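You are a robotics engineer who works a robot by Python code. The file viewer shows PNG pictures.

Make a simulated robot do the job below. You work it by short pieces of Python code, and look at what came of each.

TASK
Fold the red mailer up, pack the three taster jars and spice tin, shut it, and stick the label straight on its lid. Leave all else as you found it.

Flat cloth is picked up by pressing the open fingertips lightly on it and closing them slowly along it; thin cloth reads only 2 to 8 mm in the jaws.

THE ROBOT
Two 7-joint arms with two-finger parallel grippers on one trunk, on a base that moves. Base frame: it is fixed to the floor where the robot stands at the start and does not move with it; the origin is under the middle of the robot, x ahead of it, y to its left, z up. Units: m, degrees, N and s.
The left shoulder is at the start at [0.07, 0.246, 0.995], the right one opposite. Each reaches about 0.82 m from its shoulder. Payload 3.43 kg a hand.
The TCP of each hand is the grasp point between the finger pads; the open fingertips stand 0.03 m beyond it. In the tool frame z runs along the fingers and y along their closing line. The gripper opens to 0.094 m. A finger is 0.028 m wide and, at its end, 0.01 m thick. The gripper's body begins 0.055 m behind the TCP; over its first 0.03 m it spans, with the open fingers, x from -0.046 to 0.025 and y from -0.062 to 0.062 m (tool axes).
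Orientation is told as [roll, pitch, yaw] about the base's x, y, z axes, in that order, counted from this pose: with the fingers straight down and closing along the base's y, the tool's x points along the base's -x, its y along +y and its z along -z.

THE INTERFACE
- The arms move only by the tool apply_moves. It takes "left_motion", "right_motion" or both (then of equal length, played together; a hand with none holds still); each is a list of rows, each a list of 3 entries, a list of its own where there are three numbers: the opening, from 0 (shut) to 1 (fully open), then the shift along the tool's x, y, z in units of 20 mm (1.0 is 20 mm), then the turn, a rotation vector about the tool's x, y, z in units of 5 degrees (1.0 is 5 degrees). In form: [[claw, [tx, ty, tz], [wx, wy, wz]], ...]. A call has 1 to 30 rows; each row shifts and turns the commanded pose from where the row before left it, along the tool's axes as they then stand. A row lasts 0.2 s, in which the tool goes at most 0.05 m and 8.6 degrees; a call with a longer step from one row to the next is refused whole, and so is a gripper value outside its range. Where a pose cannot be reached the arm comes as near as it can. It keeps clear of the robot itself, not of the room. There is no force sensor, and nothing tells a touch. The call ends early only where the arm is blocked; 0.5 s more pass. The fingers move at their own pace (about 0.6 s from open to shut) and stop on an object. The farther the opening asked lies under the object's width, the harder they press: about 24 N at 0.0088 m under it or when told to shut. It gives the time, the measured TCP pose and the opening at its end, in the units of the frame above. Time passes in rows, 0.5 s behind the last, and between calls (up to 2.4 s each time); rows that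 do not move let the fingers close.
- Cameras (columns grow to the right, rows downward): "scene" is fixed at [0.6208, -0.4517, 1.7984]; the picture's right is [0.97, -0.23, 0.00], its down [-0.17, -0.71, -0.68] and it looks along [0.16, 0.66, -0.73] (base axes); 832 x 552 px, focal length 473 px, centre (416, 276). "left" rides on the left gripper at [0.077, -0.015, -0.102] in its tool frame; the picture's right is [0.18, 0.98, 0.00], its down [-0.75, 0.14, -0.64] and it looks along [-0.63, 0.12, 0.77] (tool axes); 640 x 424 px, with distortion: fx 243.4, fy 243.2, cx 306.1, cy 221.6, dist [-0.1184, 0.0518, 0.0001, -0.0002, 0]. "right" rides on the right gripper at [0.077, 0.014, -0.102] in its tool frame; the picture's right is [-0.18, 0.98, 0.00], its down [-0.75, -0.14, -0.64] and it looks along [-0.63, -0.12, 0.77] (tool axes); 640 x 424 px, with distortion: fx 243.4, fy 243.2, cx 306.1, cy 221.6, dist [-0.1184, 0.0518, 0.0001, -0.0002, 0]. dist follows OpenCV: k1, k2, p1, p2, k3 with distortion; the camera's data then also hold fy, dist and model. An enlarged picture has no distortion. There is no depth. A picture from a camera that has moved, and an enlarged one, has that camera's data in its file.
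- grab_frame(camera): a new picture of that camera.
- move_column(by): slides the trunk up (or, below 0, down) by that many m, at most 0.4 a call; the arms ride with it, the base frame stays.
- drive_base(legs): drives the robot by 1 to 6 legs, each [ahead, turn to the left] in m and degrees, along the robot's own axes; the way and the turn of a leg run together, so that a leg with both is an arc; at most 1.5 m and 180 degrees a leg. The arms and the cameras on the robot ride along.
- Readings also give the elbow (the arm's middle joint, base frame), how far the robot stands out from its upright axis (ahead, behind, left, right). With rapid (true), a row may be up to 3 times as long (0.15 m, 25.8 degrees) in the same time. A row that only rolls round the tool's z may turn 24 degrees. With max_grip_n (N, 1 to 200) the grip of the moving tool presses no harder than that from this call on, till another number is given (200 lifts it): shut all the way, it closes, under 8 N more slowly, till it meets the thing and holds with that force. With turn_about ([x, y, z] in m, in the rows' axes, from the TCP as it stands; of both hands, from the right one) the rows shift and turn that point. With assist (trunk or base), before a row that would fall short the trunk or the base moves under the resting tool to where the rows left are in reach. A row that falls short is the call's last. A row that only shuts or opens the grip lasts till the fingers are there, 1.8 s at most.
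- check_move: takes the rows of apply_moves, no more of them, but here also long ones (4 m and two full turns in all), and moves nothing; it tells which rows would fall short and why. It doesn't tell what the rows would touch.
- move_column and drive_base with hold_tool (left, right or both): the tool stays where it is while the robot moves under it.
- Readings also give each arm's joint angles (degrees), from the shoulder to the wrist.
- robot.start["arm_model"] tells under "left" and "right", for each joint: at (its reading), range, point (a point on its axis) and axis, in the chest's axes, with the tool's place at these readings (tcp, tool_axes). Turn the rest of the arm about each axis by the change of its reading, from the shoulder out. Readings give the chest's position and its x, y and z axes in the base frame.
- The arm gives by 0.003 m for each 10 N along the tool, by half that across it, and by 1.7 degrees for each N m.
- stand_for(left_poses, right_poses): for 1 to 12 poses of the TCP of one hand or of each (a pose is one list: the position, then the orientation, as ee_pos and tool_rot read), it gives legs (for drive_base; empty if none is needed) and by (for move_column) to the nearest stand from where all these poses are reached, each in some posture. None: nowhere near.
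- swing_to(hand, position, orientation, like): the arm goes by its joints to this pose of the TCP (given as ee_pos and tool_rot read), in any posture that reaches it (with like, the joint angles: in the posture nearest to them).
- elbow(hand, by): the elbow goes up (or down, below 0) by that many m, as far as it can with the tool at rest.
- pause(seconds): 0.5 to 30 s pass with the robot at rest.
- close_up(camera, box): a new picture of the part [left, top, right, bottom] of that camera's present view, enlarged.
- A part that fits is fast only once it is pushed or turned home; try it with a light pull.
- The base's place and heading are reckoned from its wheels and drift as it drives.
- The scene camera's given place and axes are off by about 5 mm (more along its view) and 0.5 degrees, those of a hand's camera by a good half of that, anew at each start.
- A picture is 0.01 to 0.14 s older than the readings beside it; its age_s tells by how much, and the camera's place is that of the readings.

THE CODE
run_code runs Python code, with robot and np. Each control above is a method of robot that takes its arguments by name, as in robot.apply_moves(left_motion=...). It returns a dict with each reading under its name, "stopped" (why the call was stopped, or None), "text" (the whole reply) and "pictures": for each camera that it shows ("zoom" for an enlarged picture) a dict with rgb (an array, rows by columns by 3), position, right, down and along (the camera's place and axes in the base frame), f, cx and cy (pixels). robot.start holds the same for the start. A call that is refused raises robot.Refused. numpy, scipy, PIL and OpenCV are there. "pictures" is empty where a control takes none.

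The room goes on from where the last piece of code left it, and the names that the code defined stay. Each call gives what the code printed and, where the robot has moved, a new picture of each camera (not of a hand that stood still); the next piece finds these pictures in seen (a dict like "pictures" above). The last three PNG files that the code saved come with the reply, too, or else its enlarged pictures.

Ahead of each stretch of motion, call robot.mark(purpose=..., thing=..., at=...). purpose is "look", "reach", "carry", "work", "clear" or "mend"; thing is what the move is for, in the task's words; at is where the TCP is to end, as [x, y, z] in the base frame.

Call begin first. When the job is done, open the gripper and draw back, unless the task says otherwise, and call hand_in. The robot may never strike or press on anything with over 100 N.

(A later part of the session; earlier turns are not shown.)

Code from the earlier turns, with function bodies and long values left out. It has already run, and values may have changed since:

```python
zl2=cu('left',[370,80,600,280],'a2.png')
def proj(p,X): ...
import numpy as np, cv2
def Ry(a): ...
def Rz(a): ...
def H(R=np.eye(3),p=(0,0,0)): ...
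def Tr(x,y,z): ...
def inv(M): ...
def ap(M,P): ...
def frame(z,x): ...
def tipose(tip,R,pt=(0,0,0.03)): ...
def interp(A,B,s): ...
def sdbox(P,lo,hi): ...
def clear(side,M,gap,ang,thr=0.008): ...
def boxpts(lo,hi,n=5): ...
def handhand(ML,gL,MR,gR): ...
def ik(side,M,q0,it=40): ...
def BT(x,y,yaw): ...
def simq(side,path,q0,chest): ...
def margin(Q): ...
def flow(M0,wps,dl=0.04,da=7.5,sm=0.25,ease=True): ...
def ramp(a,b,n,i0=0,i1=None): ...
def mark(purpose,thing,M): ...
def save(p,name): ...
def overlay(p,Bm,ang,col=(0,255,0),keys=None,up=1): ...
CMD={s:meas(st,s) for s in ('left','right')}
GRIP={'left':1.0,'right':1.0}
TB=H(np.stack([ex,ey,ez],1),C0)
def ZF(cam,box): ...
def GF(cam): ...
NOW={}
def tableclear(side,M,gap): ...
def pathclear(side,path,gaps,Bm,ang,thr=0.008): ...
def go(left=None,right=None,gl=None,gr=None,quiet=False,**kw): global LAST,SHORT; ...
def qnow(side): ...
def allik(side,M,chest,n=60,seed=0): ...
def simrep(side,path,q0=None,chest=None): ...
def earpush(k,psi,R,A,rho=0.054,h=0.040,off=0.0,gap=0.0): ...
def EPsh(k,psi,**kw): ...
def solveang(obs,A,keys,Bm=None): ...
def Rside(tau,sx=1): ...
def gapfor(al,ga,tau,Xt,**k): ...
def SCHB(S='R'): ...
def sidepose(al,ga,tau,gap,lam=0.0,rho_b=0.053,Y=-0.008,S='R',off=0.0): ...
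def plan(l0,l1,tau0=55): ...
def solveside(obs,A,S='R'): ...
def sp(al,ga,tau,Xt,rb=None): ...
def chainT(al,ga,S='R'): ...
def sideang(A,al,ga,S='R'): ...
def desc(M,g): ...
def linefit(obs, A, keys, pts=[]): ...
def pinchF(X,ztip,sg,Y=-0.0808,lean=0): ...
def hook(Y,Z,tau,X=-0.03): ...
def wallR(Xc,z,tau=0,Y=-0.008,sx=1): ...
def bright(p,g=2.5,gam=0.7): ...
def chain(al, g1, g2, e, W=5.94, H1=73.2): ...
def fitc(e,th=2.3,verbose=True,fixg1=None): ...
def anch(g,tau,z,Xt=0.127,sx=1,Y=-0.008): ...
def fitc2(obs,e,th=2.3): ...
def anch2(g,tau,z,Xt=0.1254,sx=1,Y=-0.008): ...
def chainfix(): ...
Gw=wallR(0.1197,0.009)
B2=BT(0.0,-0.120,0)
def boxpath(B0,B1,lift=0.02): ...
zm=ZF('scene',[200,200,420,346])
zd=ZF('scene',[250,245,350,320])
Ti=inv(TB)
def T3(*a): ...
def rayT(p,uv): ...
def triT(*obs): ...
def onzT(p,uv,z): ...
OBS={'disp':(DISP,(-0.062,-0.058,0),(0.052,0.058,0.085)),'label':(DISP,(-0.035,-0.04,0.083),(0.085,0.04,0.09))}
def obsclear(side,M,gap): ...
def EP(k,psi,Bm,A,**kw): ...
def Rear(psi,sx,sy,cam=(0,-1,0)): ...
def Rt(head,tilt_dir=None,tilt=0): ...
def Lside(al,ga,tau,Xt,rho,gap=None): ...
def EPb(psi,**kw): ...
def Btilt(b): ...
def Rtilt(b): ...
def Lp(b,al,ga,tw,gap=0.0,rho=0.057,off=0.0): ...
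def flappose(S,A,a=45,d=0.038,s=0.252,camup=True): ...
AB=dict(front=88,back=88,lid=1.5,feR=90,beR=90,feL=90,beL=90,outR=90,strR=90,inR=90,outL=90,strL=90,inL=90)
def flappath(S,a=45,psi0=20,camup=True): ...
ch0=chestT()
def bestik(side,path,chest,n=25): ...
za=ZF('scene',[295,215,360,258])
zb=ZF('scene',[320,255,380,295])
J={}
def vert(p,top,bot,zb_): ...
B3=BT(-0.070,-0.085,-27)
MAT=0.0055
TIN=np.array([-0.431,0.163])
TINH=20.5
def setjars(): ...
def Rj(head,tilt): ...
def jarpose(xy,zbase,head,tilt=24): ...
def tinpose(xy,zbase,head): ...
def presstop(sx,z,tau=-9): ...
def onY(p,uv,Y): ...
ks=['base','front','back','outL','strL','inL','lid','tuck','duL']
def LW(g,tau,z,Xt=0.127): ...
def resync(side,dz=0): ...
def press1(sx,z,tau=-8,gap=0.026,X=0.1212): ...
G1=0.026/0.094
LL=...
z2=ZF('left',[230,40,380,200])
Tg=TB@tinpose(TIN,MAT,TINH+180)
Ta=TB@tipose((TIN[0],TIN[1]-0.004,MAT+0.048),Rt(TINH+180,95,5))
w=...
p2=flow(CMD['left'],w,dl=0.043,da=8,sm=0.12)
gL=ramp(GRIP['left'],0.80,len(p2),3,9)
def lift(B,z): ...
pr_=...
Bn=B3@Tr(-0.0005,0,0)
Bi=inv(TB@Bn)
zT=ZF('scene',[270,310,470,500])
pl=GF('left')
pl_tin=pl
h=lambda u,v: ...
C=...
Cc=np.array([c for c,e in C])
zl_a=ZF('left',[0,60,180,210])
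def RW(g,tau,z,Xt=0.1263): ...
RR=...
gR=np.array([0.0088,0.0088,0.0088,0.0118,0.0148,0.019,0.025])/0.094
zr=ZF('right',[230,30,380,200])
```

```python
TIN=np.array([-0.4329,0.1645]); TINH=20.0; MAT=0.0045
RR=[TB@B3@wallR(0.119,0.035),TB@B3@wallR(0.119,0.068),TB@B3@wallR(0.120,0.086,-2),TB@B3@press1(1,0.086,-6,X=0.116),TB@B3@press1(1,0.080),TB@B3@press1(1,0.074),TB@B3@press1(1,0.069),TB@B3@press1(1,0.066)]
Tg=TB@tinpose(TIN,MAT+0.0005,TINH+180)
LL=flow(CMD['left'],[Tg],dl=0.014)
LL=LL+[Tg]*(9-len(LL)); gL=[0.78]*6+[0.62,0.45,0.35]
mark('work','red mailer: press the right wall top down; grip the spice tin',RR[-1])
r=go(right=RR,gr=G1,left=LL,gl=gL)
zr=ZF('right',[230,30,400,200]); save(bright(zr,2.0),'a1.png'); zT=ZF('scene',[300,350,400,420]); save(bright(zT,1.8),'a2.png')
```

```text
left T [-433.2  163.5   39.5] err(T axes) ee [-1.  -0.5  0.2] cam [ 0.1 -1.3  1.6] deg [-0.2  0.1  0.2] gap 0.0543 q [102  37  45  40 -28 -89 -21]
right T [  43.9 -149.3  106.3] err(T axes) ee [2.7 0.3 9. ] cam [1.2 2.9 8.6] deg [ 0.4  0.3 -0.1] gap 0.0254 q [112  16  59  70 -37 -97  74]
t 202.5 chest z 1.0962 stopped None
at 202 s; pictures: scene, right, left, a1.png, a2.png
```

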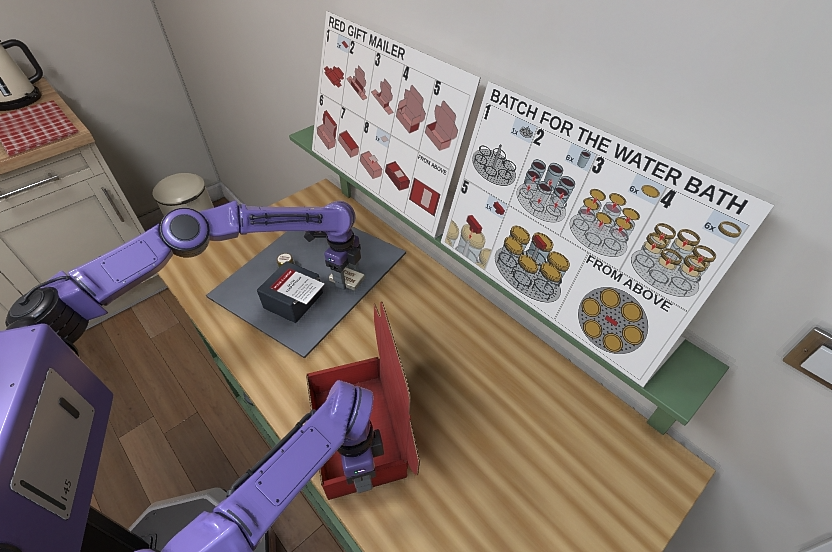

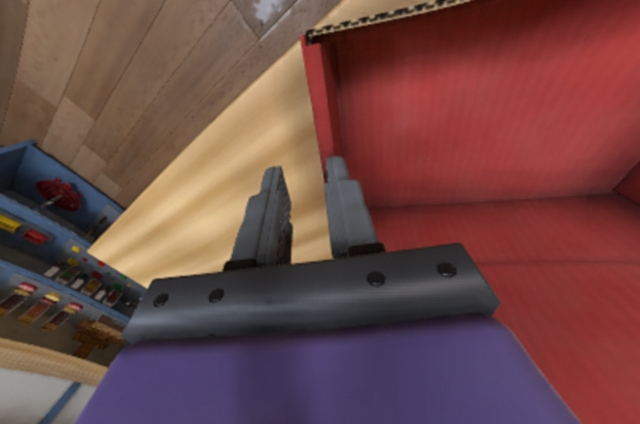

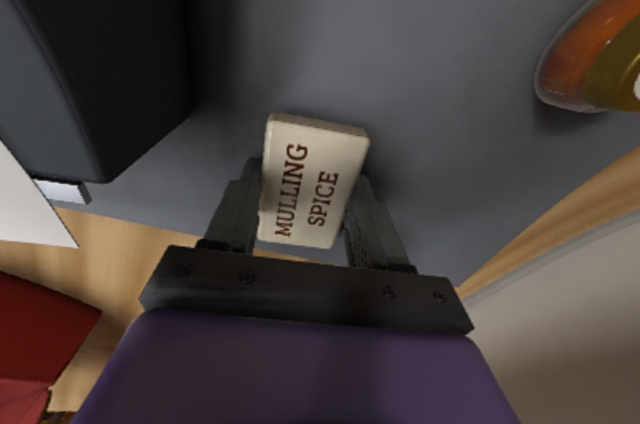

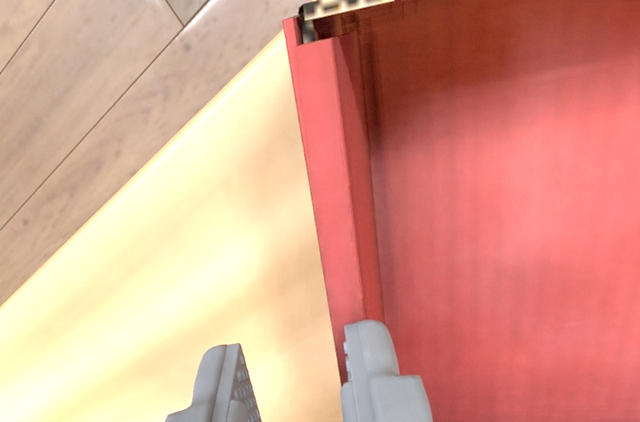

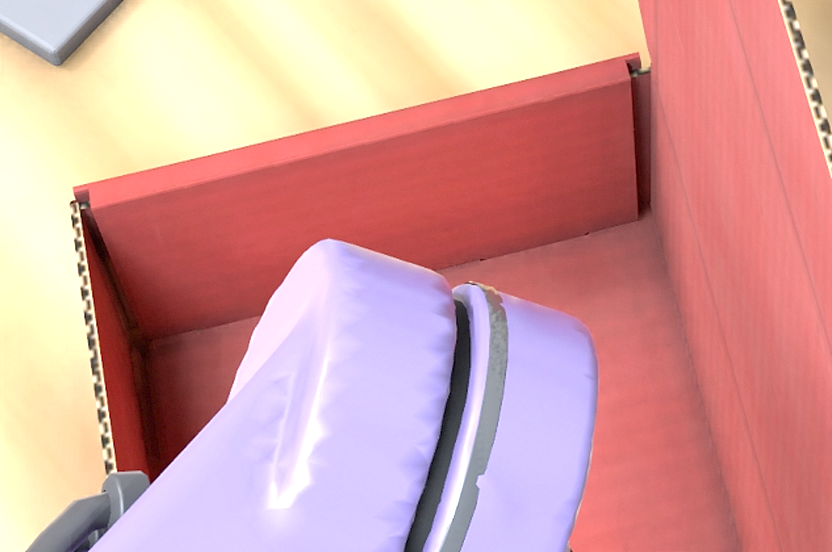

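```python
AB=dict(AB,back=86,lid=1.0,front=88)
def flappath(S,a=44,psi0=15,camup=False,th1=44):
    out=[]
    for ps in np.linspace(psi0,94,12): out.append(flappose(S,dict(AB,**{'du'+S:ps}),a,camup=camup))
    for th in np.linspace(0,th1,8)[1:]: out.append(flappose(S,dict(AB,back=90,lid=th,**{'du'+S:94}),a,camup=camup))
    return out
for side,S in (('left','L'),('right','R')):
    P=[TB@Bn@m for m in flappath(S)]
    pre=P[0]@Tr(0,0,-0.05)
    if side=='left':
        Mp_=TB@Bn@jarpose((-0.052,-0.02),0,90); p0=flow(CMD['left'],[Mp_]); p0+=flow(Mp_,[Tr(0,0,0.1)@Mp_,pre])
    else: p0=flow(CMD['right'],[Tr(0,0,0.05)@CMD['right'],pre])
    Q=simrep(side,p0+P); print(np.round(Q[len(p0)::3]).astype(int))
    Aend=dict(AB,back=90,lid=44,duL=94,duR=94)
    print(tableclear(side,P[-1],0.007),[(a,b,float(c)) for a,b,c in clear(side,Bi@P[-1],0.007,Aend,0.02) if b[:2]!='du'])
    for tk in (30,50,60,70,80,90,95): print(tk,[(a,float(c)) for a,b,c in clear(side,Bi@P[-1],0.007,dict(Aend,tuck=tk),0.015) if b=='tuck'],end=' ')
    print(); print(min(obsclear(side,m,0.03) for m in [pre]+P))
```

```text
left sim err 0.0002 margin [14 16 73 18 19 49  0] end [ 109   28   43  123 -145 -115  172] max step 39.0
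[[ 104   39   74   60  -14  -79  -40]
 [ 116   48   62   85  -36  -51  -16]
 [ 134   40   42   99  -60  -34   25]
 [ 147   18   26  103  -74  -28   71]
 [ 156   -7   18  112 -101  -24  130]
 [ 146    2   25  124 -128  -67  172]
 [ 109   28   43  123 -145 -115  172]]
(np.float64(0.0116), 'cam') []
30 [] 50 [('body', 12.9)] 60 [('body', 7.0)] 70 [('body', 10.7)] 80 [('fin-', 13.1), ('car-', 13.7)] 90 [('fin+', 13.8), ('fin-', 4.1)] 95 [('fin+', 11.9), ('fin-', 0.7)] 
(0.084, 'wrist', 'shelf')
right sim err 0.0002 margin [50 38 50 22 15 52  7] end [ 103   26   49  120 -149 -112  165] max step 16.0
[[  92   32   97   53  -29  -87  -32]
 [  98   43   88   80  -50  -62   -6]
 [ 109   44   75   94  -75  -53   35]
 [ 116   36   68   99  -89  -63   77]
 [ 120   30   61  107 -103  -74  114]
 [ 116   30   55  120 -131  -88  143]
 [ 103   26   49  120 -149 -112  165]]
(np.float64(0.0208), 'cam') []
30 [] 50 [('body', 12.9)] 60 [('body', 7.0)] 70 [('body', 10.7)] 80 [('fin+', 13.1), ('car+', 13.7)] 90 [('fin+', 4.1), ('fin-', 13.8)] 95 [('fin+', 0.7), ('fin-', 11.9)] 
(0.297, 'body', 'shelf')
at 202 s; pictures: none, as the robot has not moved
```

```python
LABH=18.9; LABF=BT(-0.4395,0.022,LABH); LABF[2,3]=0.081   # label frame: x toward its foot, centre origin
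def labgrip(delta,camside,ins=(0.012,0.012),p=0):
    "hand level, heading 90+delta in the label frame (delta=90: along the label toward its head)"
    hd=np.radians(90+delta); z=np.array([np.cos(hd),np.sin(hd),0]); x=camside*np.cross((0,0,1),z)
    y0=-0.0375+ins[1] if delta<75 else 0
    return tipose((0.056-ins[0],y0,0),Ry(-p)@frame(z,x))
def basepose(fw,turn): return Tr(fw,0,0)@H(Rz(turn))
import itertools,time
t0=time.time()
for side,delta,fw,turn in [('left',45,0,0),('right',45,0,0),('right',55,0.06,0),('right',90,0.0,50),('right',90,0.05,35),('left',0,0,0)]:
    for dz in (0,-0.2):
        for cs in (1,-1):
            M=TB@LABF@labgrip(delta,cs); ch=basepose(fw,turn)@Tr(0,0,dz)@ch0
            S=allik(side,M,ch,n=14); S.sort(key=lambda q:-margin(q[None]).min())
            print(side,delta,fw,turn,dz,cs,len(S),[(int(margin(q[None]).min()),np.round(q).astype(int).tolist()) for q in S[:2]])
print(time.time()-t0)
```

```text
left 45 0 0 0 1 3 [(0, [110, -2, 17, 81, 39, 138, -171]), (0, [113, -23, -5, 81, 80, 110, -159])]
left 45 0 0 0 -1 3 [(9, [113, -13, 5, 81, -33, -122, -78]), (0, [113, -23, -5, 81, -29, -111, -87])]
left 45 0 0 -0.2 1 1 [(0, [136, 8, 26, 92, -21, -164, 117])]
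left 45 0 0 -0.2 -1 4 [(17, [141, -5, 14, 92, -32, -135, -87]), (0, [143, -23, 0, 92, -30, -111, -106])]
right 45 0 0 0 1 0 []
right 45 0 0 0 -1 0 []
right 45 0 0 -0.2 1 4 [(5, [106, -17, 63, 47, 60, -43, -8]), (2, [111, -21, 52, 47, -127, 48, 144])]
right 45 0 0 -0.2 -1 6 [(6, [79, -16, 113, 47, -31, -42, -150]), (3, [73, -20, 125, 47, -49, -47, -143])]
right 55 0.06 0 0 1 4 [(2, [74, -21, 71, 35, 36, -56, -12]), (0, [55, -22, 119, 35, 116, 61, 157])]
right 55 0.06 0 0 -1 4 [(2, [73, -20, 74, 35, 31, -56, 170]), (0, [79, -23, 58, 35, -156, 59, -48])]
right 55 0.06 0 -0.2 1 5 [(7, [107, -15, 65, 54, 59, -49, -6]), (6, [110, -16, 60, 54, -141, 52, 145])]
right 55 0.06 0 -0.2 -1 7 [(8, [78, -14, 112, 54, -27, -47, -149]), (4, [114, -19, 54, 54, -132, 55, -39])]
right 90 0.0 50 0 1 6 [(42, [90, 31, 39, 44, 77, -106, 0]), (41, [64, 38, 106, 44, 18, -99, 16])]
right 90 0.0 50 0 -1 7 [(21, [95, 16, 0, 44, -143, 124, -83]), (13, [58, 35, 122, 44, 6, -101, -159])]
right 90 0.0 50 -0.2 1 8 [(58, [104, 46, 66, 60, 44, -91, 20]), (58, [94, 48, 85, 60, 30, -90, 26])]
right 90 0.0 50 -0.2 -1 8 [(26, [123, 6, -19, 60, -137, 138, -80]), (25, [74, 44, 121, 60, 5, -92, -141])]
right 90 0.05 35 0 1 7 [(22, [66, 7, 120, 25, 113, 106, 135]), (22, [82, 5, 45, 25, 75, -108, 9])]
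right 90 0.05 35 0 -1 6 [(20, [85, -3, 10, 25, -143, 116, -68]), (13, [66, 7, 118, 25, 2, -106, -158])]
right 90 0.05 35 -0.2 1 6 [(42, [100, 20, 69, 49, 47, -91, 20]), (37, [109, 14, 45, 49, 73, -97, 15])]
right 90 0.05 35 -0.2 -1 9 [(28, [79, 18, 119, 49, 0, -92, -141]), (15, [117, -7, -3, 49, -130, 124, -65])]
left 0 0 0 0 1 4 [(13, [56, 57, 92, 120, -86, 150, 132]), (10, [16, 45, 136, 120, -91, 123, 131])]
left 0 0 0 0 -1 7 [(23, [123, 6, 13, 120, -89, -122, -60]), (16, [51, 56, 98, 120, -87, 147, -48])]
left 0 0 0 -0.2 1 5 [(11, [125, 57, 56, 132, -98, -153, 80]), (4, [41, 46, 143, 132, -85, 142, 93])]
left 0 0 0 -0.2 -1 7 [(12, [156, 29, 23, 132, -93, -120, -95]), (12, [138, 50, 42, 132, -95, -144, -97])]
22.04774522781372
at 202 s; pictures: none, as the robot has not moved
```

```python
Mp_=TB@Bn@jarpose((-0.052,-0.02),0,90)
qL=simq('left',flow(CMD['left'],[Mp_]),qnow('left'),ch0)[0][-1]
for a,th1,dz in [(44,44,0),(44,44,-0.08),(44,44,0.08),(40,40,0),(36,40,0),(36,40,-0.08),(50,44,0)]:
    for side,S in (('left','L'),('right','R')):
        P=[TB@Bn@m for m in flappath(S,a=a,th1=th1)]; pre=P[0]@Tr(0,0,-0.05); ch=Tr(0,0,dz)@ch0
        if side=='left': p0=[Mp_]*3+flow(Mp_,[Tr(0,0,0.1)@Mp_,pre]); q0=qL
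        else: p0=[CMD['right']]*3+flow(CMD['right'],[Tr(0,0,0.05)@CMD['right'],pre]); q0=qnow('right')
        Q,w=simq(side,p0+P,q0,ch); Q2=Q[len(p0):]
        print(a,th1,dz,side,'err %.4f'%w,np.round(margin(Q2)).astype(int),np.round(Q2[-1]).astype(int),'step',np.round(np.abs(np.diff(Q2,axis=0)).max()),'table',round(float(tableclear(side,P[-1],0.007)[0]),3))
```

```text
44 44 0 left err 0.0002 [14 18 73 18 19 48  0] [ 109   28   43  124 -145 -116  172] step 37.0 table 0.012
44 44 0 right err 0.0002 [49 49 50 22 16 51  6] [ 104   26   49  120 -148 -113  166] step 15.0 table 0.021
44 44 -0.08 left err 0.0002 [ 5 24 73 14 30 58  0] [ 131   24   38  130 -134 -106  172] step 23.0 table 0.012
44 44 -0.08 right err 0.0002 [39 49 48 18 25 57 10] [ 119   27   50  126 -139 -107  162] step 15.0 table 0.021
44 44 0.08 left err 0.0002 [23  0 72 24  8 47  0] [  92   29   46  115 -156 -117  172] step 72.0 table 0.012
44 44 0.08 right err 0.0002 [61 48 52 28  4 51  6] [  88   25   51  111 -160 -113  166] step 18.0 table 0.021
40 40 0 left err 0.0002 [15 21 72 18 21 49  0] [ 111   28   42  124 -143 -115  172] step 37.0 table 0.018
40 40 0 right err 0.0002 [52 51 49 23 14 53 10] [ 102   28   52  120 -150 -111  162] step 17.0 table 0.024
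36 40 0 left err 0.0002 [12  0 70 19 16 45  0] [ 106   29   44  122 -148 -119  172] step 51.0 table 0.007
36 40 0 right err 0.0002 [56 52 48 23  9 49 11] [  97   29   54  119 -155 -115  161] step 19.0 table 0.013
36 40 -0.08 left err 0.0002 [ 6 24 70 15 28 52  0] [ 126   26   40  129 -136 -112  172] step 30.0 table 0.007
36 40 -0.08 right err 0.0002 [44 52 46 19 21 53 12] [ 114   29   53  125 -143 -111  160] step 16.0 table 0.013
50 44 0 left err 0.0002 [13 19 76 17 26 57  0] [ 118   25   39  126 -138 -107  172] step 30.0 table 0.025
50 44 0 right err 0.0002 [46 48 52 21 22 58  8] [ 110   25   47  122 -142 -106  164] step 16.0 table 0.037
at 202 s; pictures: none, as the robot has not moved
```

```python
def flappath(S,a=44,psi0=15,th1=44,d=0.045,s=0.258):
    out=[]
    for ps in np.linspace(psi0,94,12): out.append(flappose(S,dict(AB,**{'du'+S:ps}),a,d,s,camup=False))
    for th in np.linspace(0,th1,8)[1:]: out.append(flappose(S,dict(AB,back=90,lid=th,**{'du'+S:94}),a,d,s,camup=False))
    return out
for side,S,a,d,s,dz in [('left','L',60,0.047,0.258,0),('left','L',68,0.047,0.258,0),('left','L',68,0.047,0.258,0.05),('left','L',75,0.049,0.258,0),('right','R',48,0.045,0.258,0),('right','R',48,0.045,0.258,0.05),('right','R',52,0.046,0.258,0)]:
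        P=[TB@Bn@m for m in flappath(S,a=a,th1=44,d=d,s=s)]; pre=P[0]@Tr(0,0,-0.05); ch=Tr(0,0,dz)@ch0
        if side=='left': p0=[Mp_]*3+flow(Mp_,[Tr(0,0,0.1)@Mp_,pre]); q0=qL
        else: p0=[CMD['right']]*3+flow(CMD['right'],[Tr(0,0,0.05)@CMD['right'],pre]); q0=qnow('right')
        Q,w=simq(side,p0+P,q0,ch); Q2=Q[len(p0):]
        Aend=dict(AB,back=90,lid=44,duL=94,duR=94)
        print(a,dz,side,'err %.4f'%w,np.round(margin(Q2)).astype(int),np.round(Q2[0]).astype(int),np.round(Q2[-1]).astype(int),'step',np.round(np.abs(np.diff(Q2,axis=0)).max()),'table',round(float(tableclear(side,P[-1],0.007)[0]),3))
        print('    tuck',[(tk,min([float(c) for a_,b,c in clear(side,Bi@P[-1],0.004,dict(Aend,tuck=tk),0.05) if b=='tuck']+[50])) for tk in (0,40,55,70,80,85)])
```

```text
60 0 left err 0.0002 [11 19 79 14 34 73  0] [110  31  68  54 -17 -91 -29] [ 132   17   33  130 -130  -89  172] step 28.0 table 0.048
    tuck [(0, 45.6), (40, 3.7), (55, 4.2), (70, 6.8), (80, -0.1), (85, -2.8)]
68 0 left err 0.0002 [10 18 81 15 36 66  0] [111  25  66  48 -17 -98 -24] [ 145    5   26  129 -128  -67  172] step 29.0 table 0.069
    tuck [(0, 29.4), (40, -6.9), (55, 0.4), (70, -1.4), (80, -6.2), (85, -7.4)]
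68 0.05 left err 0.0002 [17 17 82 18 33 73  0] [108  27  65  52 -21 -91 -28] [ 131   12   29  126 -131  -79  172] step 33.0 table 0.069
    tuck [(0, 29.4), (40, -6.9), (55, 0.4), (70, -1.4), (80, -6.2), (85, -7.4)]
75 0 left err 0.0002 [10 17 83 16 38 59  6] [ 112   20   64   43  -17 -105  -21] [ 151    1   24  128 -126  -51  166] step 33.0 table 0.086
    tuck [(0, 16.3), (40, -10.2), (55, -1.0), (70, -5.4), (80, -7.3), (85, -7.4)]
48 0 right err 0.0001 [46 48 52 20 21 54  6] [ 95  31  95  52 -29 -91 -28] [ 108   25   48  123 -143 -110  166] step 16.0 table 0.037
    tuck [(0, 50), (40, 21.3), (55, 11.6), (70, 17.6), (80, 9.8), (85, 5.5)]
48 0.05 right err 0.0002 [52 48 53 23 15 52  5] [ 90  32  94  54 -32 -86 -33] [  99   25   48  118 -149 -112  167] step 16.0 table 0.037
    tuck [(0, 50), (40, 21.3), (55, 11.6), (70, 17.6), (80, 9.8), (85, 5.5)]
52 0 right err 0.0002 [44 48 53 19 25 59  8] [ 96  29  94  50 -30 -95 -26] [ 112   25   47  124 -139 -105  164] step 16.0 table 0.048
    tuck [(0, 50), (40, 15.6), (55, 9.0), (70, 15.5), (80, 6.5), (85, 2.7)]
at 202 s; pictures: none, as the robot has not moved
```

```python
for side,S,a,d,s,th in [('left','L',48,0.045,0.258,34),('left','L',58,0.047,0.258,34),('left','L',66,0.047,0.258,34),('right','R',48,0.045,0.258,34),('right','R',48,0.045,0.258,38)]:
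        P=[TB@Bn@m for m in flappath(S,a=a,th1=th,d=d,s=s)]; pre=P[0]@Tr(0,0,-0.05); ch=ch0
        if side=='left': p0=[Mp_]*3+flow(Mp_,[Tr(0,0,0.1)@Mp_,pre]); q0=qL
        else: p0=[CMD['right']]*3+flow(CMD['right'],[Tr(0,0,0.05)@CMD['right'],pre]); q0=qnow('right')
        Q,w=simq(side,p0+P,q0,ch); Q2=Q[len(p0):]
        print(a,th,side,'err %.4f'%w,np.round(margin(Q2)).astype(int),np.round(Q2[0]).astype(int),np.round(Q2[-1]).astype(int),'step',np.round(np.abs(np.diff(Q2,axis=0)).max()),'table',round(float(tableclear(side,P[-1],0.007)[0]),3))
        if side=='left':
            qm=np.array([95,31,95,52,-29,-91,-28.]); qm,_,_=ik(side,inv(ch)@pre,qm,it=100); Q,w=simq(side,[pre]*2+P,qm,ch); print('    from elbow-out start',np.round(margin(Q)).astype(int),np.round(Q[0]).astype(int),np.round(Q[-1]).astype(int),np.round(np.abs(np.diff(Q,axis=0)).max()))
```

```text
48 34 left err 0.0002 [13 21 75 16 35 76  0] [107  38  72  59 -15 -82 -36] [ 136   15   32  128 -129  -88  172] step 22.0 table 0.061
    from elbow-out start [50 58 51 16 27 64 22] [ 98  42  96  58 -26 -97 -25] [ 111   38   54  128 -137 -100  150] 14.0
58 34 left err 0.0002 [11 20 79 16 37 74  0] [110  32  68  55 -17 -90 -30] [ 150    0   24  128 -127  -59  172] step 24.0 table 0.087
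    from elbow-out start [44 53 56 16 38 58 29] [ 103   35   91   52  -27 -106  -19] [ 121   37   51  128 -126  -88  143] 13.0
66 34 left err 0.0002 [10 18 81 18 42 67 13] [111  27  66  50 -17 -97 -25] [ 154    1   24  126 -122  -45  159] step 25.0 table 0.109
    from elbow-out start [41 50 59 18 47 51 37] [ 106   28   88   45  -27 -113  -15] [ 127   36   50  126 -117  -78  135] 14.0
48 34 right err 0.0001 [46 49 52 20 30 68 18] [ 95  31  95  52 -29 -91 -28] [ 116   28   51  124 -134  -96  154] step 14.0 table 0.072
48 38 right err 0.0001 [46 49 52 20 26 62 13] [ 95  31  95  52 -29 -91 -28] [ 113   27   49  124 -138 -102  159] step 14.0 table 0.058
at 202 s; pictures: none, as the robot has not moved
```

```python
PLACE=dict(orange=(0.046,0.044),cran=(-0.040,0.044),green=(-0.052,-0.020)); TPL=(0.038,-0.020)
Tp=TB@Bn@tinpose(TPL,0.0,180)@Tr(0,0,-0.0015)
w=[TB@tipose((-0.425,0.158,0.05),Rt(200,95,4)),TB@tipose((-0.36,0.115,0.115),Rt(195,70,6)),TB@tipose((-0.265,-0.005,0.122),Rt(175)),TB@Bn@tipose((-0.10,-0.022,0.118),Rt(182)),TB@Bn@tipose((0.032,-0.020,0.10),Rt(180)),Tr(0,0,0.02)@Tp]
LL=flow(CMD['left'],w,dl=0.04,da=8,sm=0.15); LL+=[Tr(0,0,0.008)@Tp,Tr(0,0,0.002)@Tp,Tp]
Q=simrep('left',LL); pathclear('left',LL,0.58,Bn,AB,0.015); print(len(LL),min(obsclear('left',m,0.054) for m in LL),[obsclear('left',m,0.054) for m in LL[:5]])
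Ttin=inv(CMD['left'])@TB@BT(TIN[0],TIN[1],TINH)@Tr(0,0,MAT)
tinpts=boxpts((-0.042,-0.027,0),(0.042,0.027,0.018),4)
def objclear(path,To,pts):
    best=(9,)
    for i,m in enumerate(path):
        P=ap(Ti@m@To,pts)
        for k,(T,lo,hi) in OBS.items(): best=min(best,(round(float(sdbox(ap(inv(T),P),lo,hi).min()),3),k,i))
        Pb=ap(inv(Bn),P)
        for k,(lo,hi) in dict(wl=((-0.124,-0.085,0),(-0.114,0.085,0.074)),wr=((0.114,-0.085,0),(0.124,0.085,0.074)),wf=((-0.124,-0.085,0),(0.124,-0.078,0.073)),wb=((-0.176,0.078,0),(0.176,0.1,0.3))).items(): best=min(best,(round(float(sdbox(Pb,lo,hi).min()),3),k,i))
    return best
print(objclear(LL,Ttin,tinpts), np.round(ap(Bi@LL[-1]@Ttin,(0,0,0))*1000,1))
PRr=TB@Bn@flappath('R',a=48,th1=34)[0]; preR=PRr@Tr(0,0,-0.055)
RR=flow(CMD['right'],[Tr(0,0,0.04)@CMD['right'],TB@Bn@tipose((0.185,0.02,0.19),(Bi@interp(CMD['right'],preR,0.55))[:3,:3]),preR],dl=0.035,da=8,sm=0.15)
gR=ramp(GRIP['right'],0.5,len(RR),3,8); simrep('right',RR); pathclear('right',RR,gR,Bn,AB,0.012); print(len(RR))
```

```text
left sim err 0.0001 margin [ 43  21  89  44 129  73 154] end [105  -2  55  60 -34 -82 -14] max step 10.0
  row 17 [('tip+', 'base', 13.0), ('tip-', 'base', 13.0)] table 0.0147 tip-
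  row 18 [('tip+', 'base', 7.0), ('tip-', 'base', 7.0)] table 0.0087 tip-
  row 19 [('tip+', 'base', 5.0), ('tip-', 'base', 5.0)] table 0.0067 tip-
20 (0.022, 'tip-', 'label') [(0.029, 'body', 'disp'), (0.029, 'fin-', 'disp'), (0.022, 'tip-', 'label'), (0.027, 'tip-', 'label'), (0.043, 'tip-', 'label')]
(0.013, 'label', 3) [ 38. -20.   1.]
right sim err 0.0002 margin [ 55  38  52  48 120  65  97] end [ 98  33  95  50 -24 -99 -27] max step 10.0
  row 0 [('tip+', 'outR', 9.9), ('tip+', 'strR', 9.1), ('tip+', 'inR', 9.1)] table 0.0834 tip+
13
at 202 s; pictures: none, as the robot has not moved
```

```python
Tp=TB@Bn@tinpose(TPL,0.0,180)
LL[-2]=Tr(0,0,0.003)@Tp; LL[-1]=Tp
mark('carry','spice tin',Tp)
r=go(left=LL,right=RR,gr=gR)
zT=ZF('scene',[270,310,470,500]); save(overlay(zT,TB@Bn,AB,keys=['base','front','lid','duR','duL','tuck']),'a1.png')
```

```text
left T [ -45.5 -119.7   32.6] err(T axes) ee [-0.8  0.1 -0.5] cam [ 0.8  0.2 -1.1] deg [0.2 0.3 0. ] gap 0.0543 q [105  -2  55  60 -35 -82 -14]
right T [ 151.4 -118.2  242.4] err(T axes) ee [3.3 0.1 0.4] cam [ 3.2  2.1 -0.3] deg [-0.3  0.3 -0.3] gap 0.0465 q [ 99  33  95  49 -23 -99 -26]
t 207.8 chest z 1.0948 stopped None
at 208 s; pictures: scene, right, left, a1.png
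```

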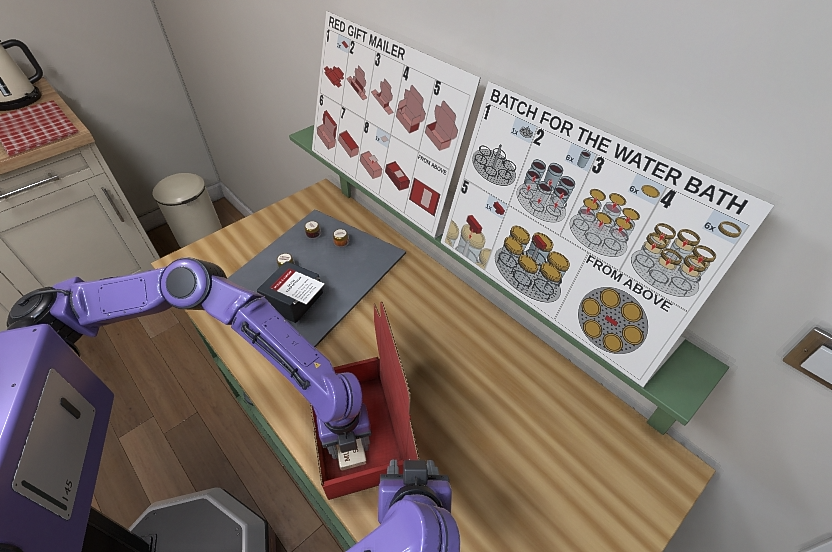

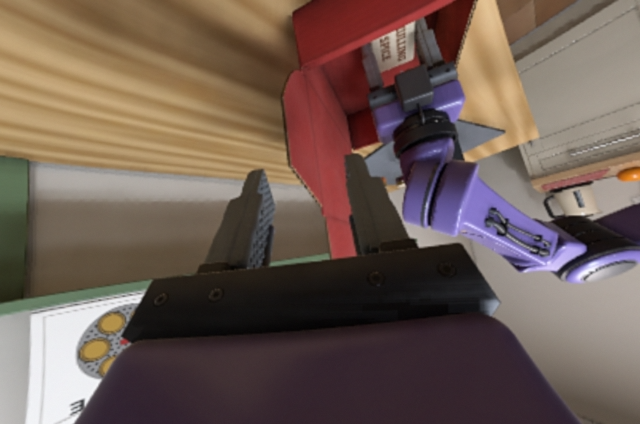

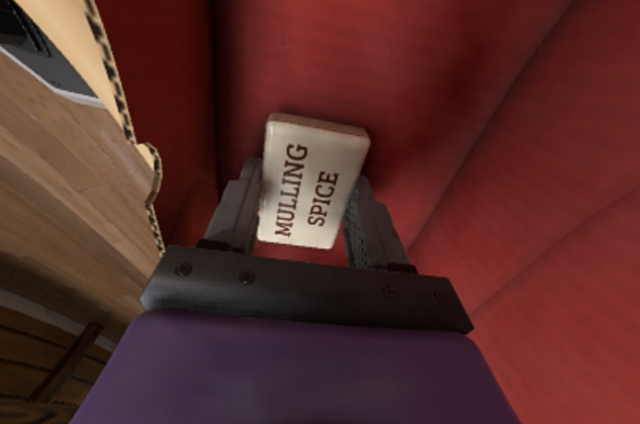

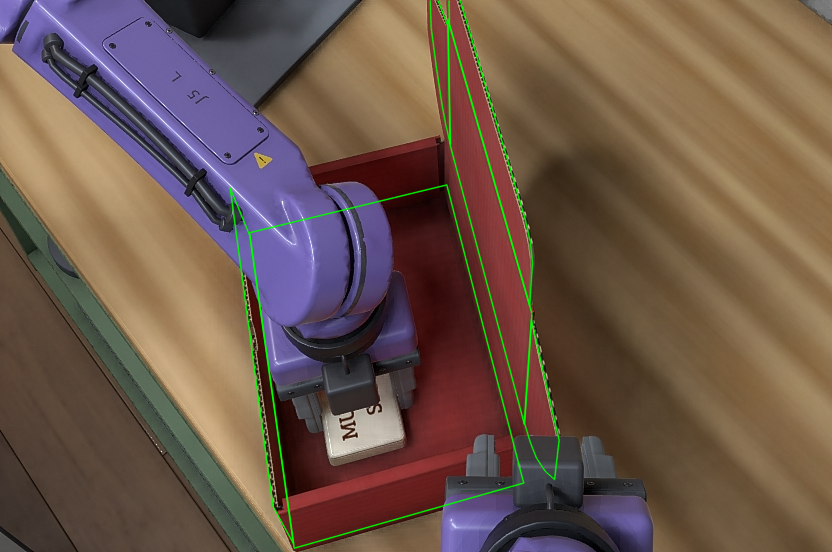

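```python
resync('right')
J['orange']=np.array([-0.565,0.2405,0.041]); setjars(); HEAD=dict(orange=92,cran=100,green=38)
def tojar(k,fromM,gopen=0.78,grel=0.70):
    Mg=TB@jarpose(J[k],MAT,HEAD[k]); pre=Mg@Tr(0,0,-0.05)
    Mb=Bi@fromM; up=fromM@Tr(0,0,-0.03); up=Tr(0,0,0.06)@up
    def R_(s): return (Ti@interp(fromM,pre,s))[:3,:3]
    a=ap(Bn,(-0.13,-0.02,0.125))
    if k=='green': w=[up,TB@tipose(a,R_(0.2)),TB@tipose((-0.40,0.0,0.135),R_(0.65)),TB@tipose((-0.57,0.045,0.125),R_(1)),pre]
    else: w=[up,TB@tipose(a,R_(0.3)),TB@tipose((-0.34,0.05,0.13),R_(0.65)),TB@tipose((J[k][0]+0.05,J[k][1]-0.05,0.105),R_(0.97)),pre]
    P=flow(fromM,w,dl=0.045,da=8,sm=0.15)
    P=[fromM]*2+P; g=[grel]*5+ramp(grel,gopen,len(P)-5,0,4)
    return P,g,Mg
P,g,Mg=tojar('orange',CMD['left'])
simrep('left',P+[Mg]); pathclear('left',P[3:],g[3:],Bn,AB,0.015); print(len(P),[obsclear('left',m,gg*0.094) for m,gg in zip(P,g)][-9:])
```

```text
left sim err 0.0001 margin [ 25  22  89  46 112  75 125] end [111  49  28  48 -40 -53  32] max step 14.0
22 [(0.047, 'tip+', 'label'), (0.038, 'tip+', 'label'), (0.036, 'tip-', 'label'), (0.025, 'tip-', 'label'), (0.045, 'tip-', 'disp'), (0.058, 'upper', 'shelf'), (0.044, 'upper', 'shelf'), (0.029, 'tip+', 'orange'), (0.018, 'tip+', 'orange')]
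at 208 s; pictures: none, as the robot has not moved
```

```python
mark('reach','taster jar (orange marmalade)',Mg)
r=go(left=P,gl=g)
pl=GF('left'); pl_or=pl
def circ(p,c,z,rad,col=(0,255,0),im=None,up=2):
    if im is None: im=np.ascontiguousarray(cv2.resize(p['rgb'],None,fx=up,fy=up,interpolation=cv2.INTER_CUBIC))
    t=np.linspace(0,2*np.pi,50); uv=(proj(p,ap(TB,np.c_[c[0]+rad*np.cos(t),c[1]+rad*np.sin(t),np.full(50,z)]))+0.5)*up-0.5
    cv2.polylines(im,[np.round(uv*16).astype(np.int32)],False,col,1,cv2.LINE_AA,4); return im
im=None
for k in J: im=circ(pl,J[k],0.041,0.0182,im=im); im=circ(pl,J[k],0.008,0.024,(0,255,255),im)
save(im,'a1.png')
```

```text
left T [-565.1  212.    91.9] err(T axes) ee [-1.2 -0.9  1.2] cam [-0.9 -0.9  3. ] deg [0.  0.1 0.2] gap 0.0736 q [126  52  21  60 -45 -56  39]
t 213.3 chest z 1.0946 stopped None
at 213 s; pictures: scene, left, a1.png
```

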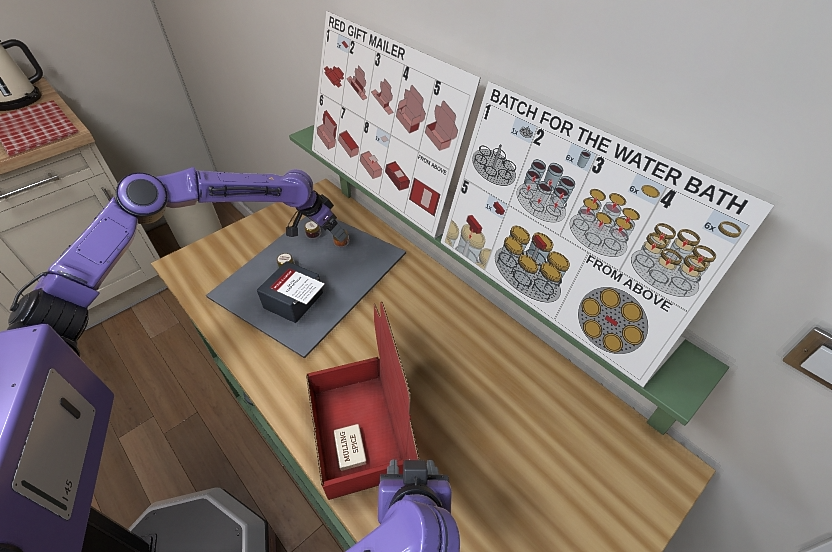

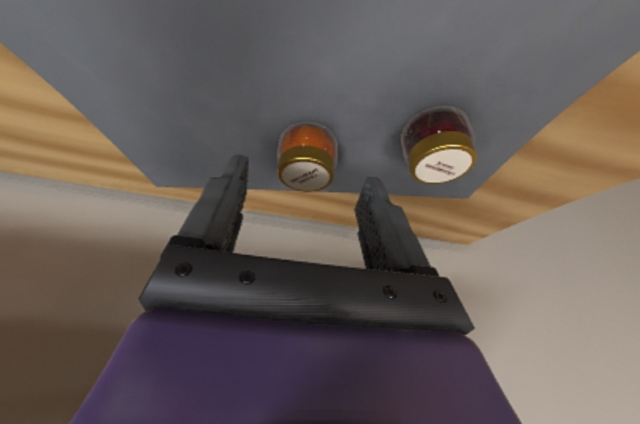

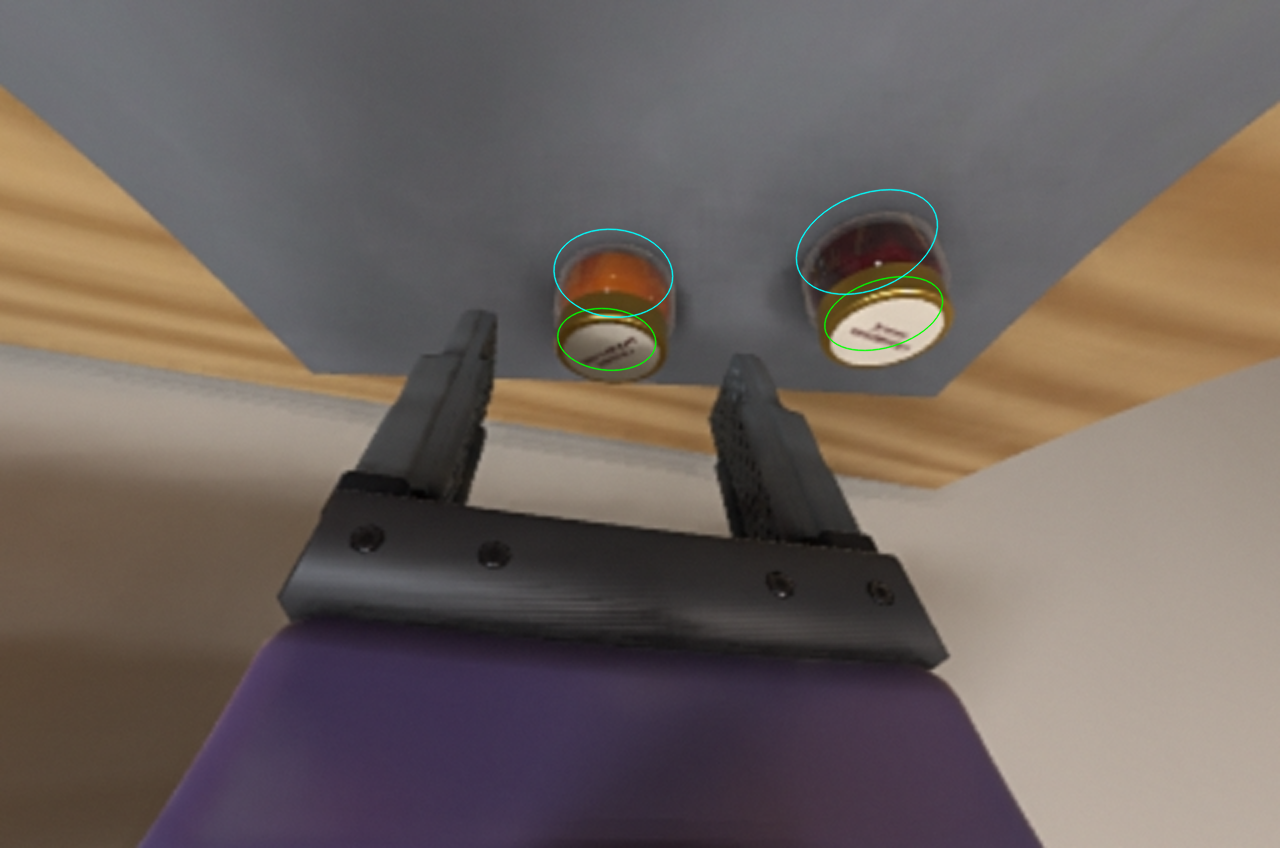

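```python
print('or scene+now',triT((za,(577,236)),(pl_or,h(610,350))),'tin view+now',triT((pl_tin,h(1145,78)),(pl_or,h(610,350))))
print('cr scene+now',triT((za,(211,132)),(pl_or,h(888,328))), 'zl2+now',triT((zl2,h(929,638)),(pl_or,h(888,328))))
print('mat corners',triT((zm,(779,196)),(pl_or,h(313,373))),triT((zm,(434,37)),(pl_or,h(936,397))))
for z_ in (0.038,0.041,0.044): print(z_,onzT(pl_or,h(610,350),z_),onzT(pl_or,h(888,328),z_))
# size from known lid width (43.7 mm)
o,d=rayT(pl_or,h(610,350)); _,d1=rayT(pl_or,h(557,341)); _,d2=rayT(pl_or,h(667,349)); print('ang',np.arccos(d1@d2),'dist',0.0437/np.arccos(d1@d2), o, o+d*0.0437/np.arccos(d1@d2))
```

```text
or scene+now (array([-0.5663,  0.2409,  0.0427]), np.float64(0.0013770911942535278)) tin view+now (array([-0.566 ,  0.2366,  0.0472]), np.float64(0.0003421506585910399))
cr scene+now (array([-0.6513,  0.1981,  0.0448]), np.float64(0.0009550936180278023)) zl2+now (array([-0.659 ,  0.2075,  0.0348]), np.float64(0.0024686796711541306))
mat corners (array([-0.4077,  0.3577,  0.0056]), np.float64(0.0034243456374187836)) (array([-0.7385,  0.2624,  0.0156]), np.float64(0.0012235562908176035))
0.038 [-0.568  0.249  0.038] [-0.6592  0.2052  0.038 ]
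0.041 [-0.5674  0.2451  0.041 ] [-0.6562  0.2024  0.041 ]
0.044 [-0.5668  0.2412  0.044 ] [-0.6533  0.1996  0.044 ]
ang 0.22246286232800633 dist 0.19643728190266352 [-0.5453  0.097   0.1541] [-0.5685  0.252   0.0357]
at 213 s; pictures: none, as the robot has not moved
```

```python
resync('left')
J['orange']=np.array([-0.567,0.243,0.043]); J['cran']=np.array([-0.654,0.2005,0.043]); setjars()
def grab(k):
    Mg=TB@jarpose(J[k],MAT,HEAD[k])
    P=flow(CMD['left'],[Mg],dl=0.018); n=len(P)
    P=P+[Mg]*3; g=[GRIP['left']]*(n+1)+[0.55,0.33]
    mark('reach','taster jar',Mg); r=go(left=P,gl=g); return Mg
Mg=grab('orange')
zl=ZF('left',[200,100,420,260]); save(zl,'a1.png'); zs=ZF('scene',[305,205,375,255]); save(zs,'a2.png')
```

```text
left T [-566.7  235.7   43.6] err(T axes) ee [ 0.   0.3 -0.6] cam [ 0.1 -0.1 -0.2] deg [-0.2 -0.1 -0.3] gap 0.0468 q [110  48  28  46 -38 -54  30]
t 215.8 chest z 1.0946 stopped None
at 216 s; pictures: scene, left, a1.png, a2.png
```

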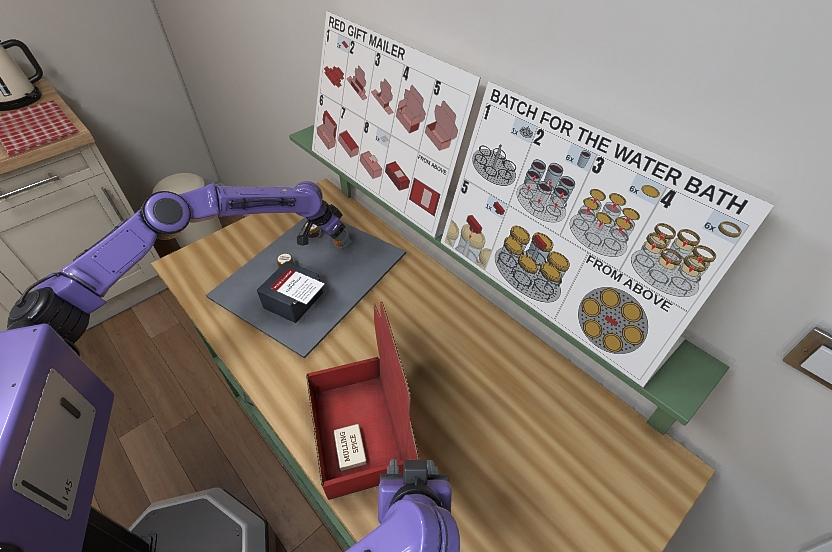

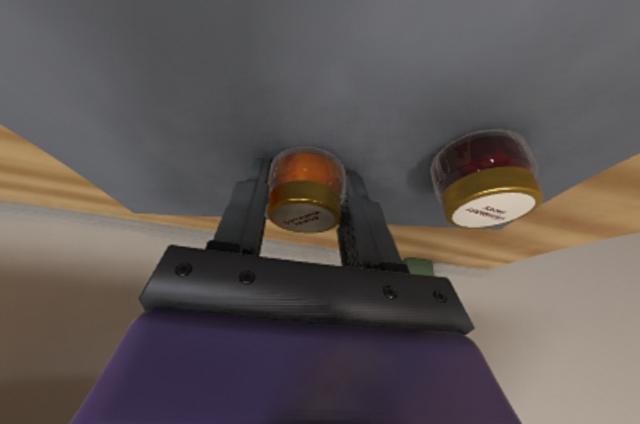

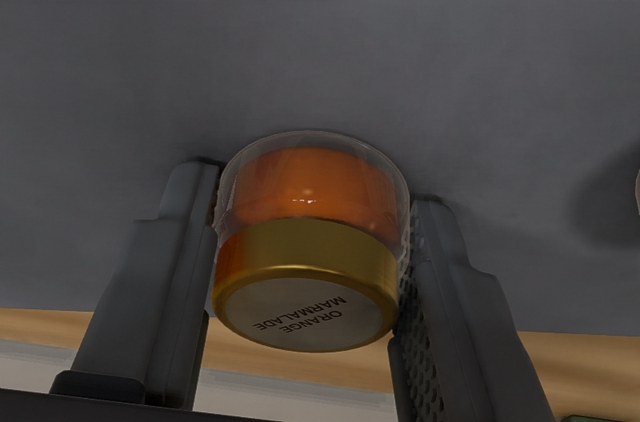

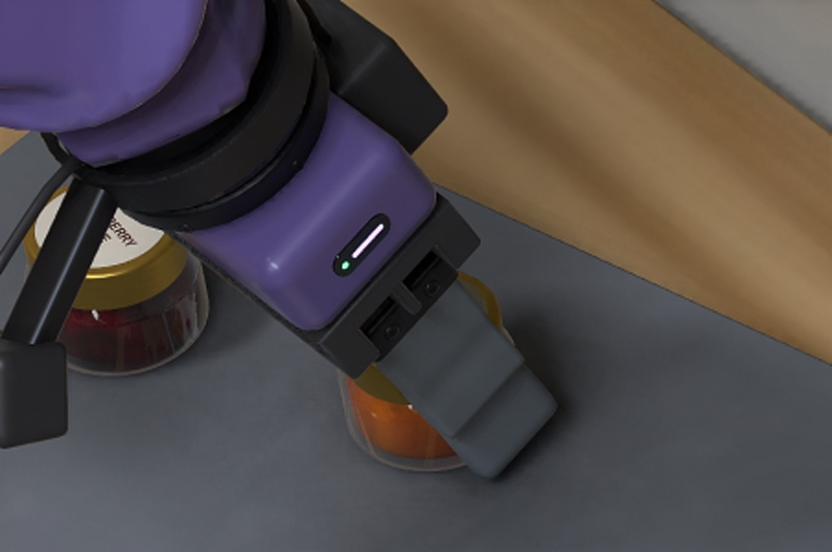

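```python
jarpts=np.array([(0.024*np.cos(t),0.024*np.sin(t),z_) for t in np.linspace(0,2*np.pi,12,endpoint=False) for z_ in (0,0.02,0.038)])
BH=np.degrees(np.arctan2(Bn[1,0],Bn[0,0]))
def carry(k):
    Mg=CMD['left']; h0=HEAD[k]; h1=90+BH; x,y=J[k][:2]; px,py=PLACE[k]
    def JP(xy,z,s): return TB@jarpose(xy,z,h0+(h1-h0)*s)
    Mp=TB@Bn@jarpose(PLACE[k],-0.0005,90)
    bx=lambda X,Y: ap(Bn,(X,Y,0))[:2]
    if k=='green': w=[JP((x-0.006,y),0.06,0),JP((x-0.002,y-0.002),0.118,0.05),JP((-0.42,0.0),0.122,0.5),JP(bx(-0.16,-0.02),0.108,0.95),JP(bx(px-0.002,py),0.098,1)]
    else: w=[JP((x+0.004,y-0.012),0.04,0),JP((x+0.07,y-0.065),0.108,0.15),JP((-0.34,0.055),0.115,0.6),JP(bx(-0.14,0.0),0.108,0.95),JP(bx(px-0.004,py-0.008),0.095,1)]
    w+=[Tr(0,0,0.02)@Mp]
    P=flow(Mg,w,dl=0.038,da=8,sm=0.15)+[Tr(0,0,0.008)@Mp,Tr(0,0,0.003)@Mp,Mp]
    o=OBS.pop(k,None); To=inv(Mg)@TB@Tr(x,y,MAT)
    simrep('left',P); pathclear('left',P,0.6,Bn,AB,0.010); print(len(P),min(obsclear('left',m,0.047) for m in P),objclear(P,To,jarpts),min(handhand(m,0.05,CMD['right'],0.047) for m in P))
    return P,Mp
P,Mp=carry('orange')
```

```text
left sim err 0.0002 margin [ 21  13 106  41 110 105  94] end [115 -10  37  66 -47 -52  78] max step 9.0
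  row 22 [('tip+', 'base', 8.8), ('tip-', 'base', 8.8)] table 0.0105 tip+
  row 23 [('tip+', 'base', 5.8), ('tip-', 'base', 5.8)] table 0.0075 tip+
24 (0.03, 'fin+', 'cran') (0.01, 'wb', 20) (np.float64(0.0769), 'body', 'tip+')
at 216 s; pictures: none, as the robot has not moved
```

```python
PLACE['orange']=(0.046,0.042); PLACE['cran']=(-0.040,0.042)
P,Mp=carry('orange')
mark('carry','taster jar (orange marmalade)',Mp)
r=go(left=P)
zl=ZF('left',[200,100,420,260]); save(zl,'a1.png'); zs=ZF('scene',[310,390,430,490]); save(zs,'a2.png')
```

```text
left sim err 0.0002 margin [ 21  13 106  41 110 105  94] end [115 -10  37  66 -47 -51  78] max step 9.0
  row 22 [('tip+', 'base', 9.0), ('tip-', 'base', 9.0)] table 0.0105 tip+
  row 23 [('tip+', 'base', 6.1), ('tip-', 'base', 6.1)] table 0.0075 tip+
24 (0.03, 'fin+', 'cran') (0.012, 'wb', 20) (np.float64(0.0771), 'body', 'tip+')
left T [-14.1 -76.1  38.1] err(T axes) ee [-0.8 -1.1 -0.8] cam [-0.1 -1.5 -0.8] deg [-0.1 -0.3 -0.1] gap 0.0468 q [115 -10  37  67 -48 -51  79]
t 221.0 chest z 1.0951 stopped None
at 221 s; pictures: scene, left, a1.png, a2.png
```

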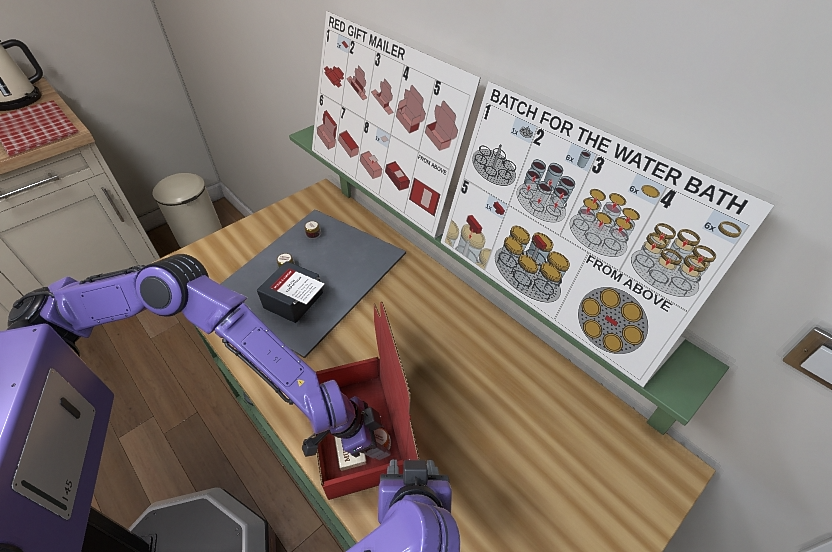

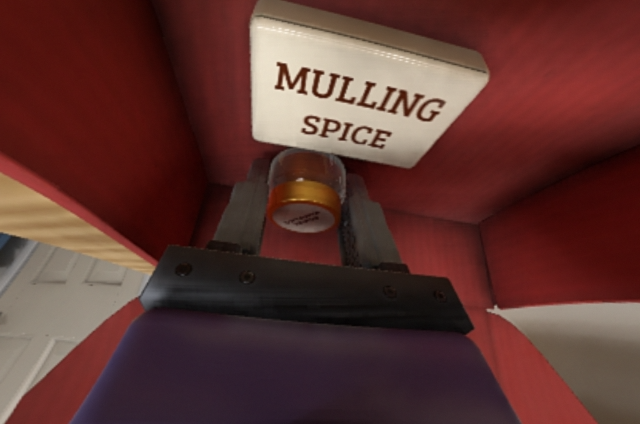

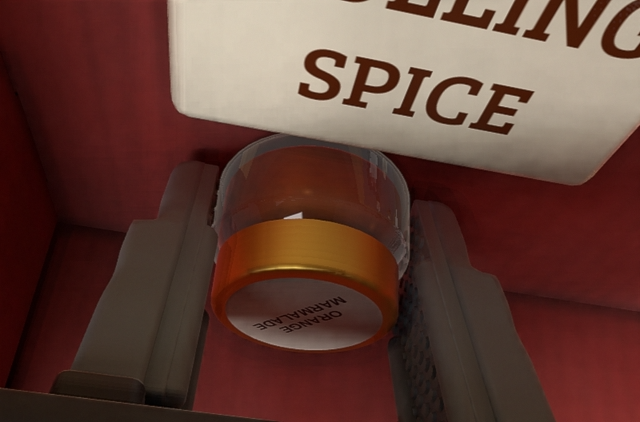

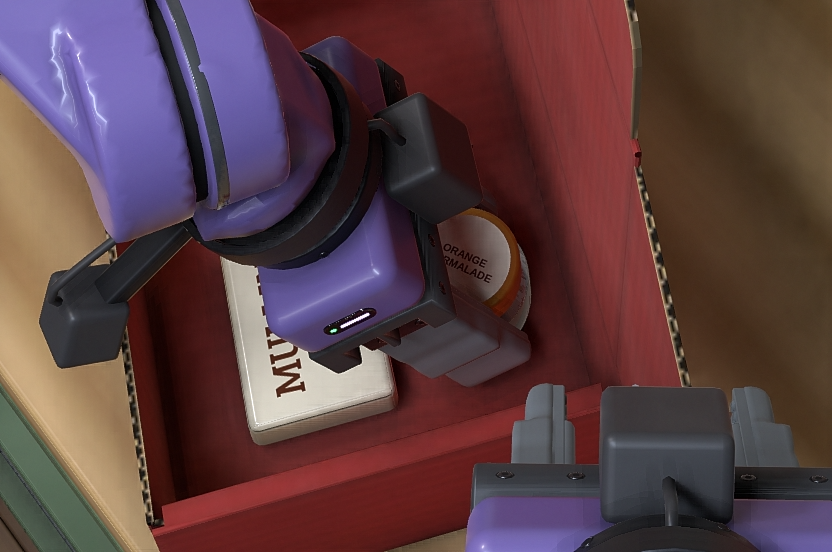

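```python
def nextjar(k):
    low=Tr(0,0,-0.0012)@CMD['left']
    P,g,Mg=tojar(k,low,grel=0.64)
    P=[low]+P; g=[GRIP['left']]*2+g[1:]
    simrep('left',P+[Mg]); pathclear('left',P[5:],g[5:],Bn,AB,0.012); print(len(P),[obsclear('left',m,gg*0.094) for m,gg in zip(P,g)][-10:],obsclear('left',Mg,0.073))
    return P,g,Mg
P,g,Mg=nextjar('cran')
mark('reach','taster jar (cranberry sauce)',Mg)
r=go(left=P,gl=g)
pl=GF('left'); pl_cr=pl
im=circ(pl,J['cran'],0.043,0.0182); im=circ(pl,J['cran'],0.008,0.024,(0,255,255),im); save(im,'a1.png')
zs=ZF('scene',[310,390,430,490]); save(zs,'a2.png')
```

```text
left sim err 0.0001 margin [ 11  13 106  38 108 107  87] end [127  59  14  62 -49 -50  39] max step 16.0
22 [(0.034, 'tip+', 'label'), (0.032, 'tip+', 'label'), (0.028, 'tip+', 'label'), (0.025, 'tip-', 'label'), (0.031, 'tip-', 'disp'), (0.05, 'tip-', 'disp'), (0.067, 'tip+', 'green'), (0.062, 'tip+', 'cran'), (0.032, 'tip+', 'cran'), (0.018, 'tip+', 'cran')] (0.009, 'tip-', 'cran')
left T [-648.4  172.    90. ] err(T axes) ee [ 1.7 -0.7  0.8] cam [ 0.3 -1.7  0.1] deg [ 0.1 -0.2 -0.3] gap 0.073 q [144  61   5  71 -53 -54  45]
t 227.2 chest z 1.0951 stopped None
at 227 s; pictures: scene, left, a1.png, a2.png
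```

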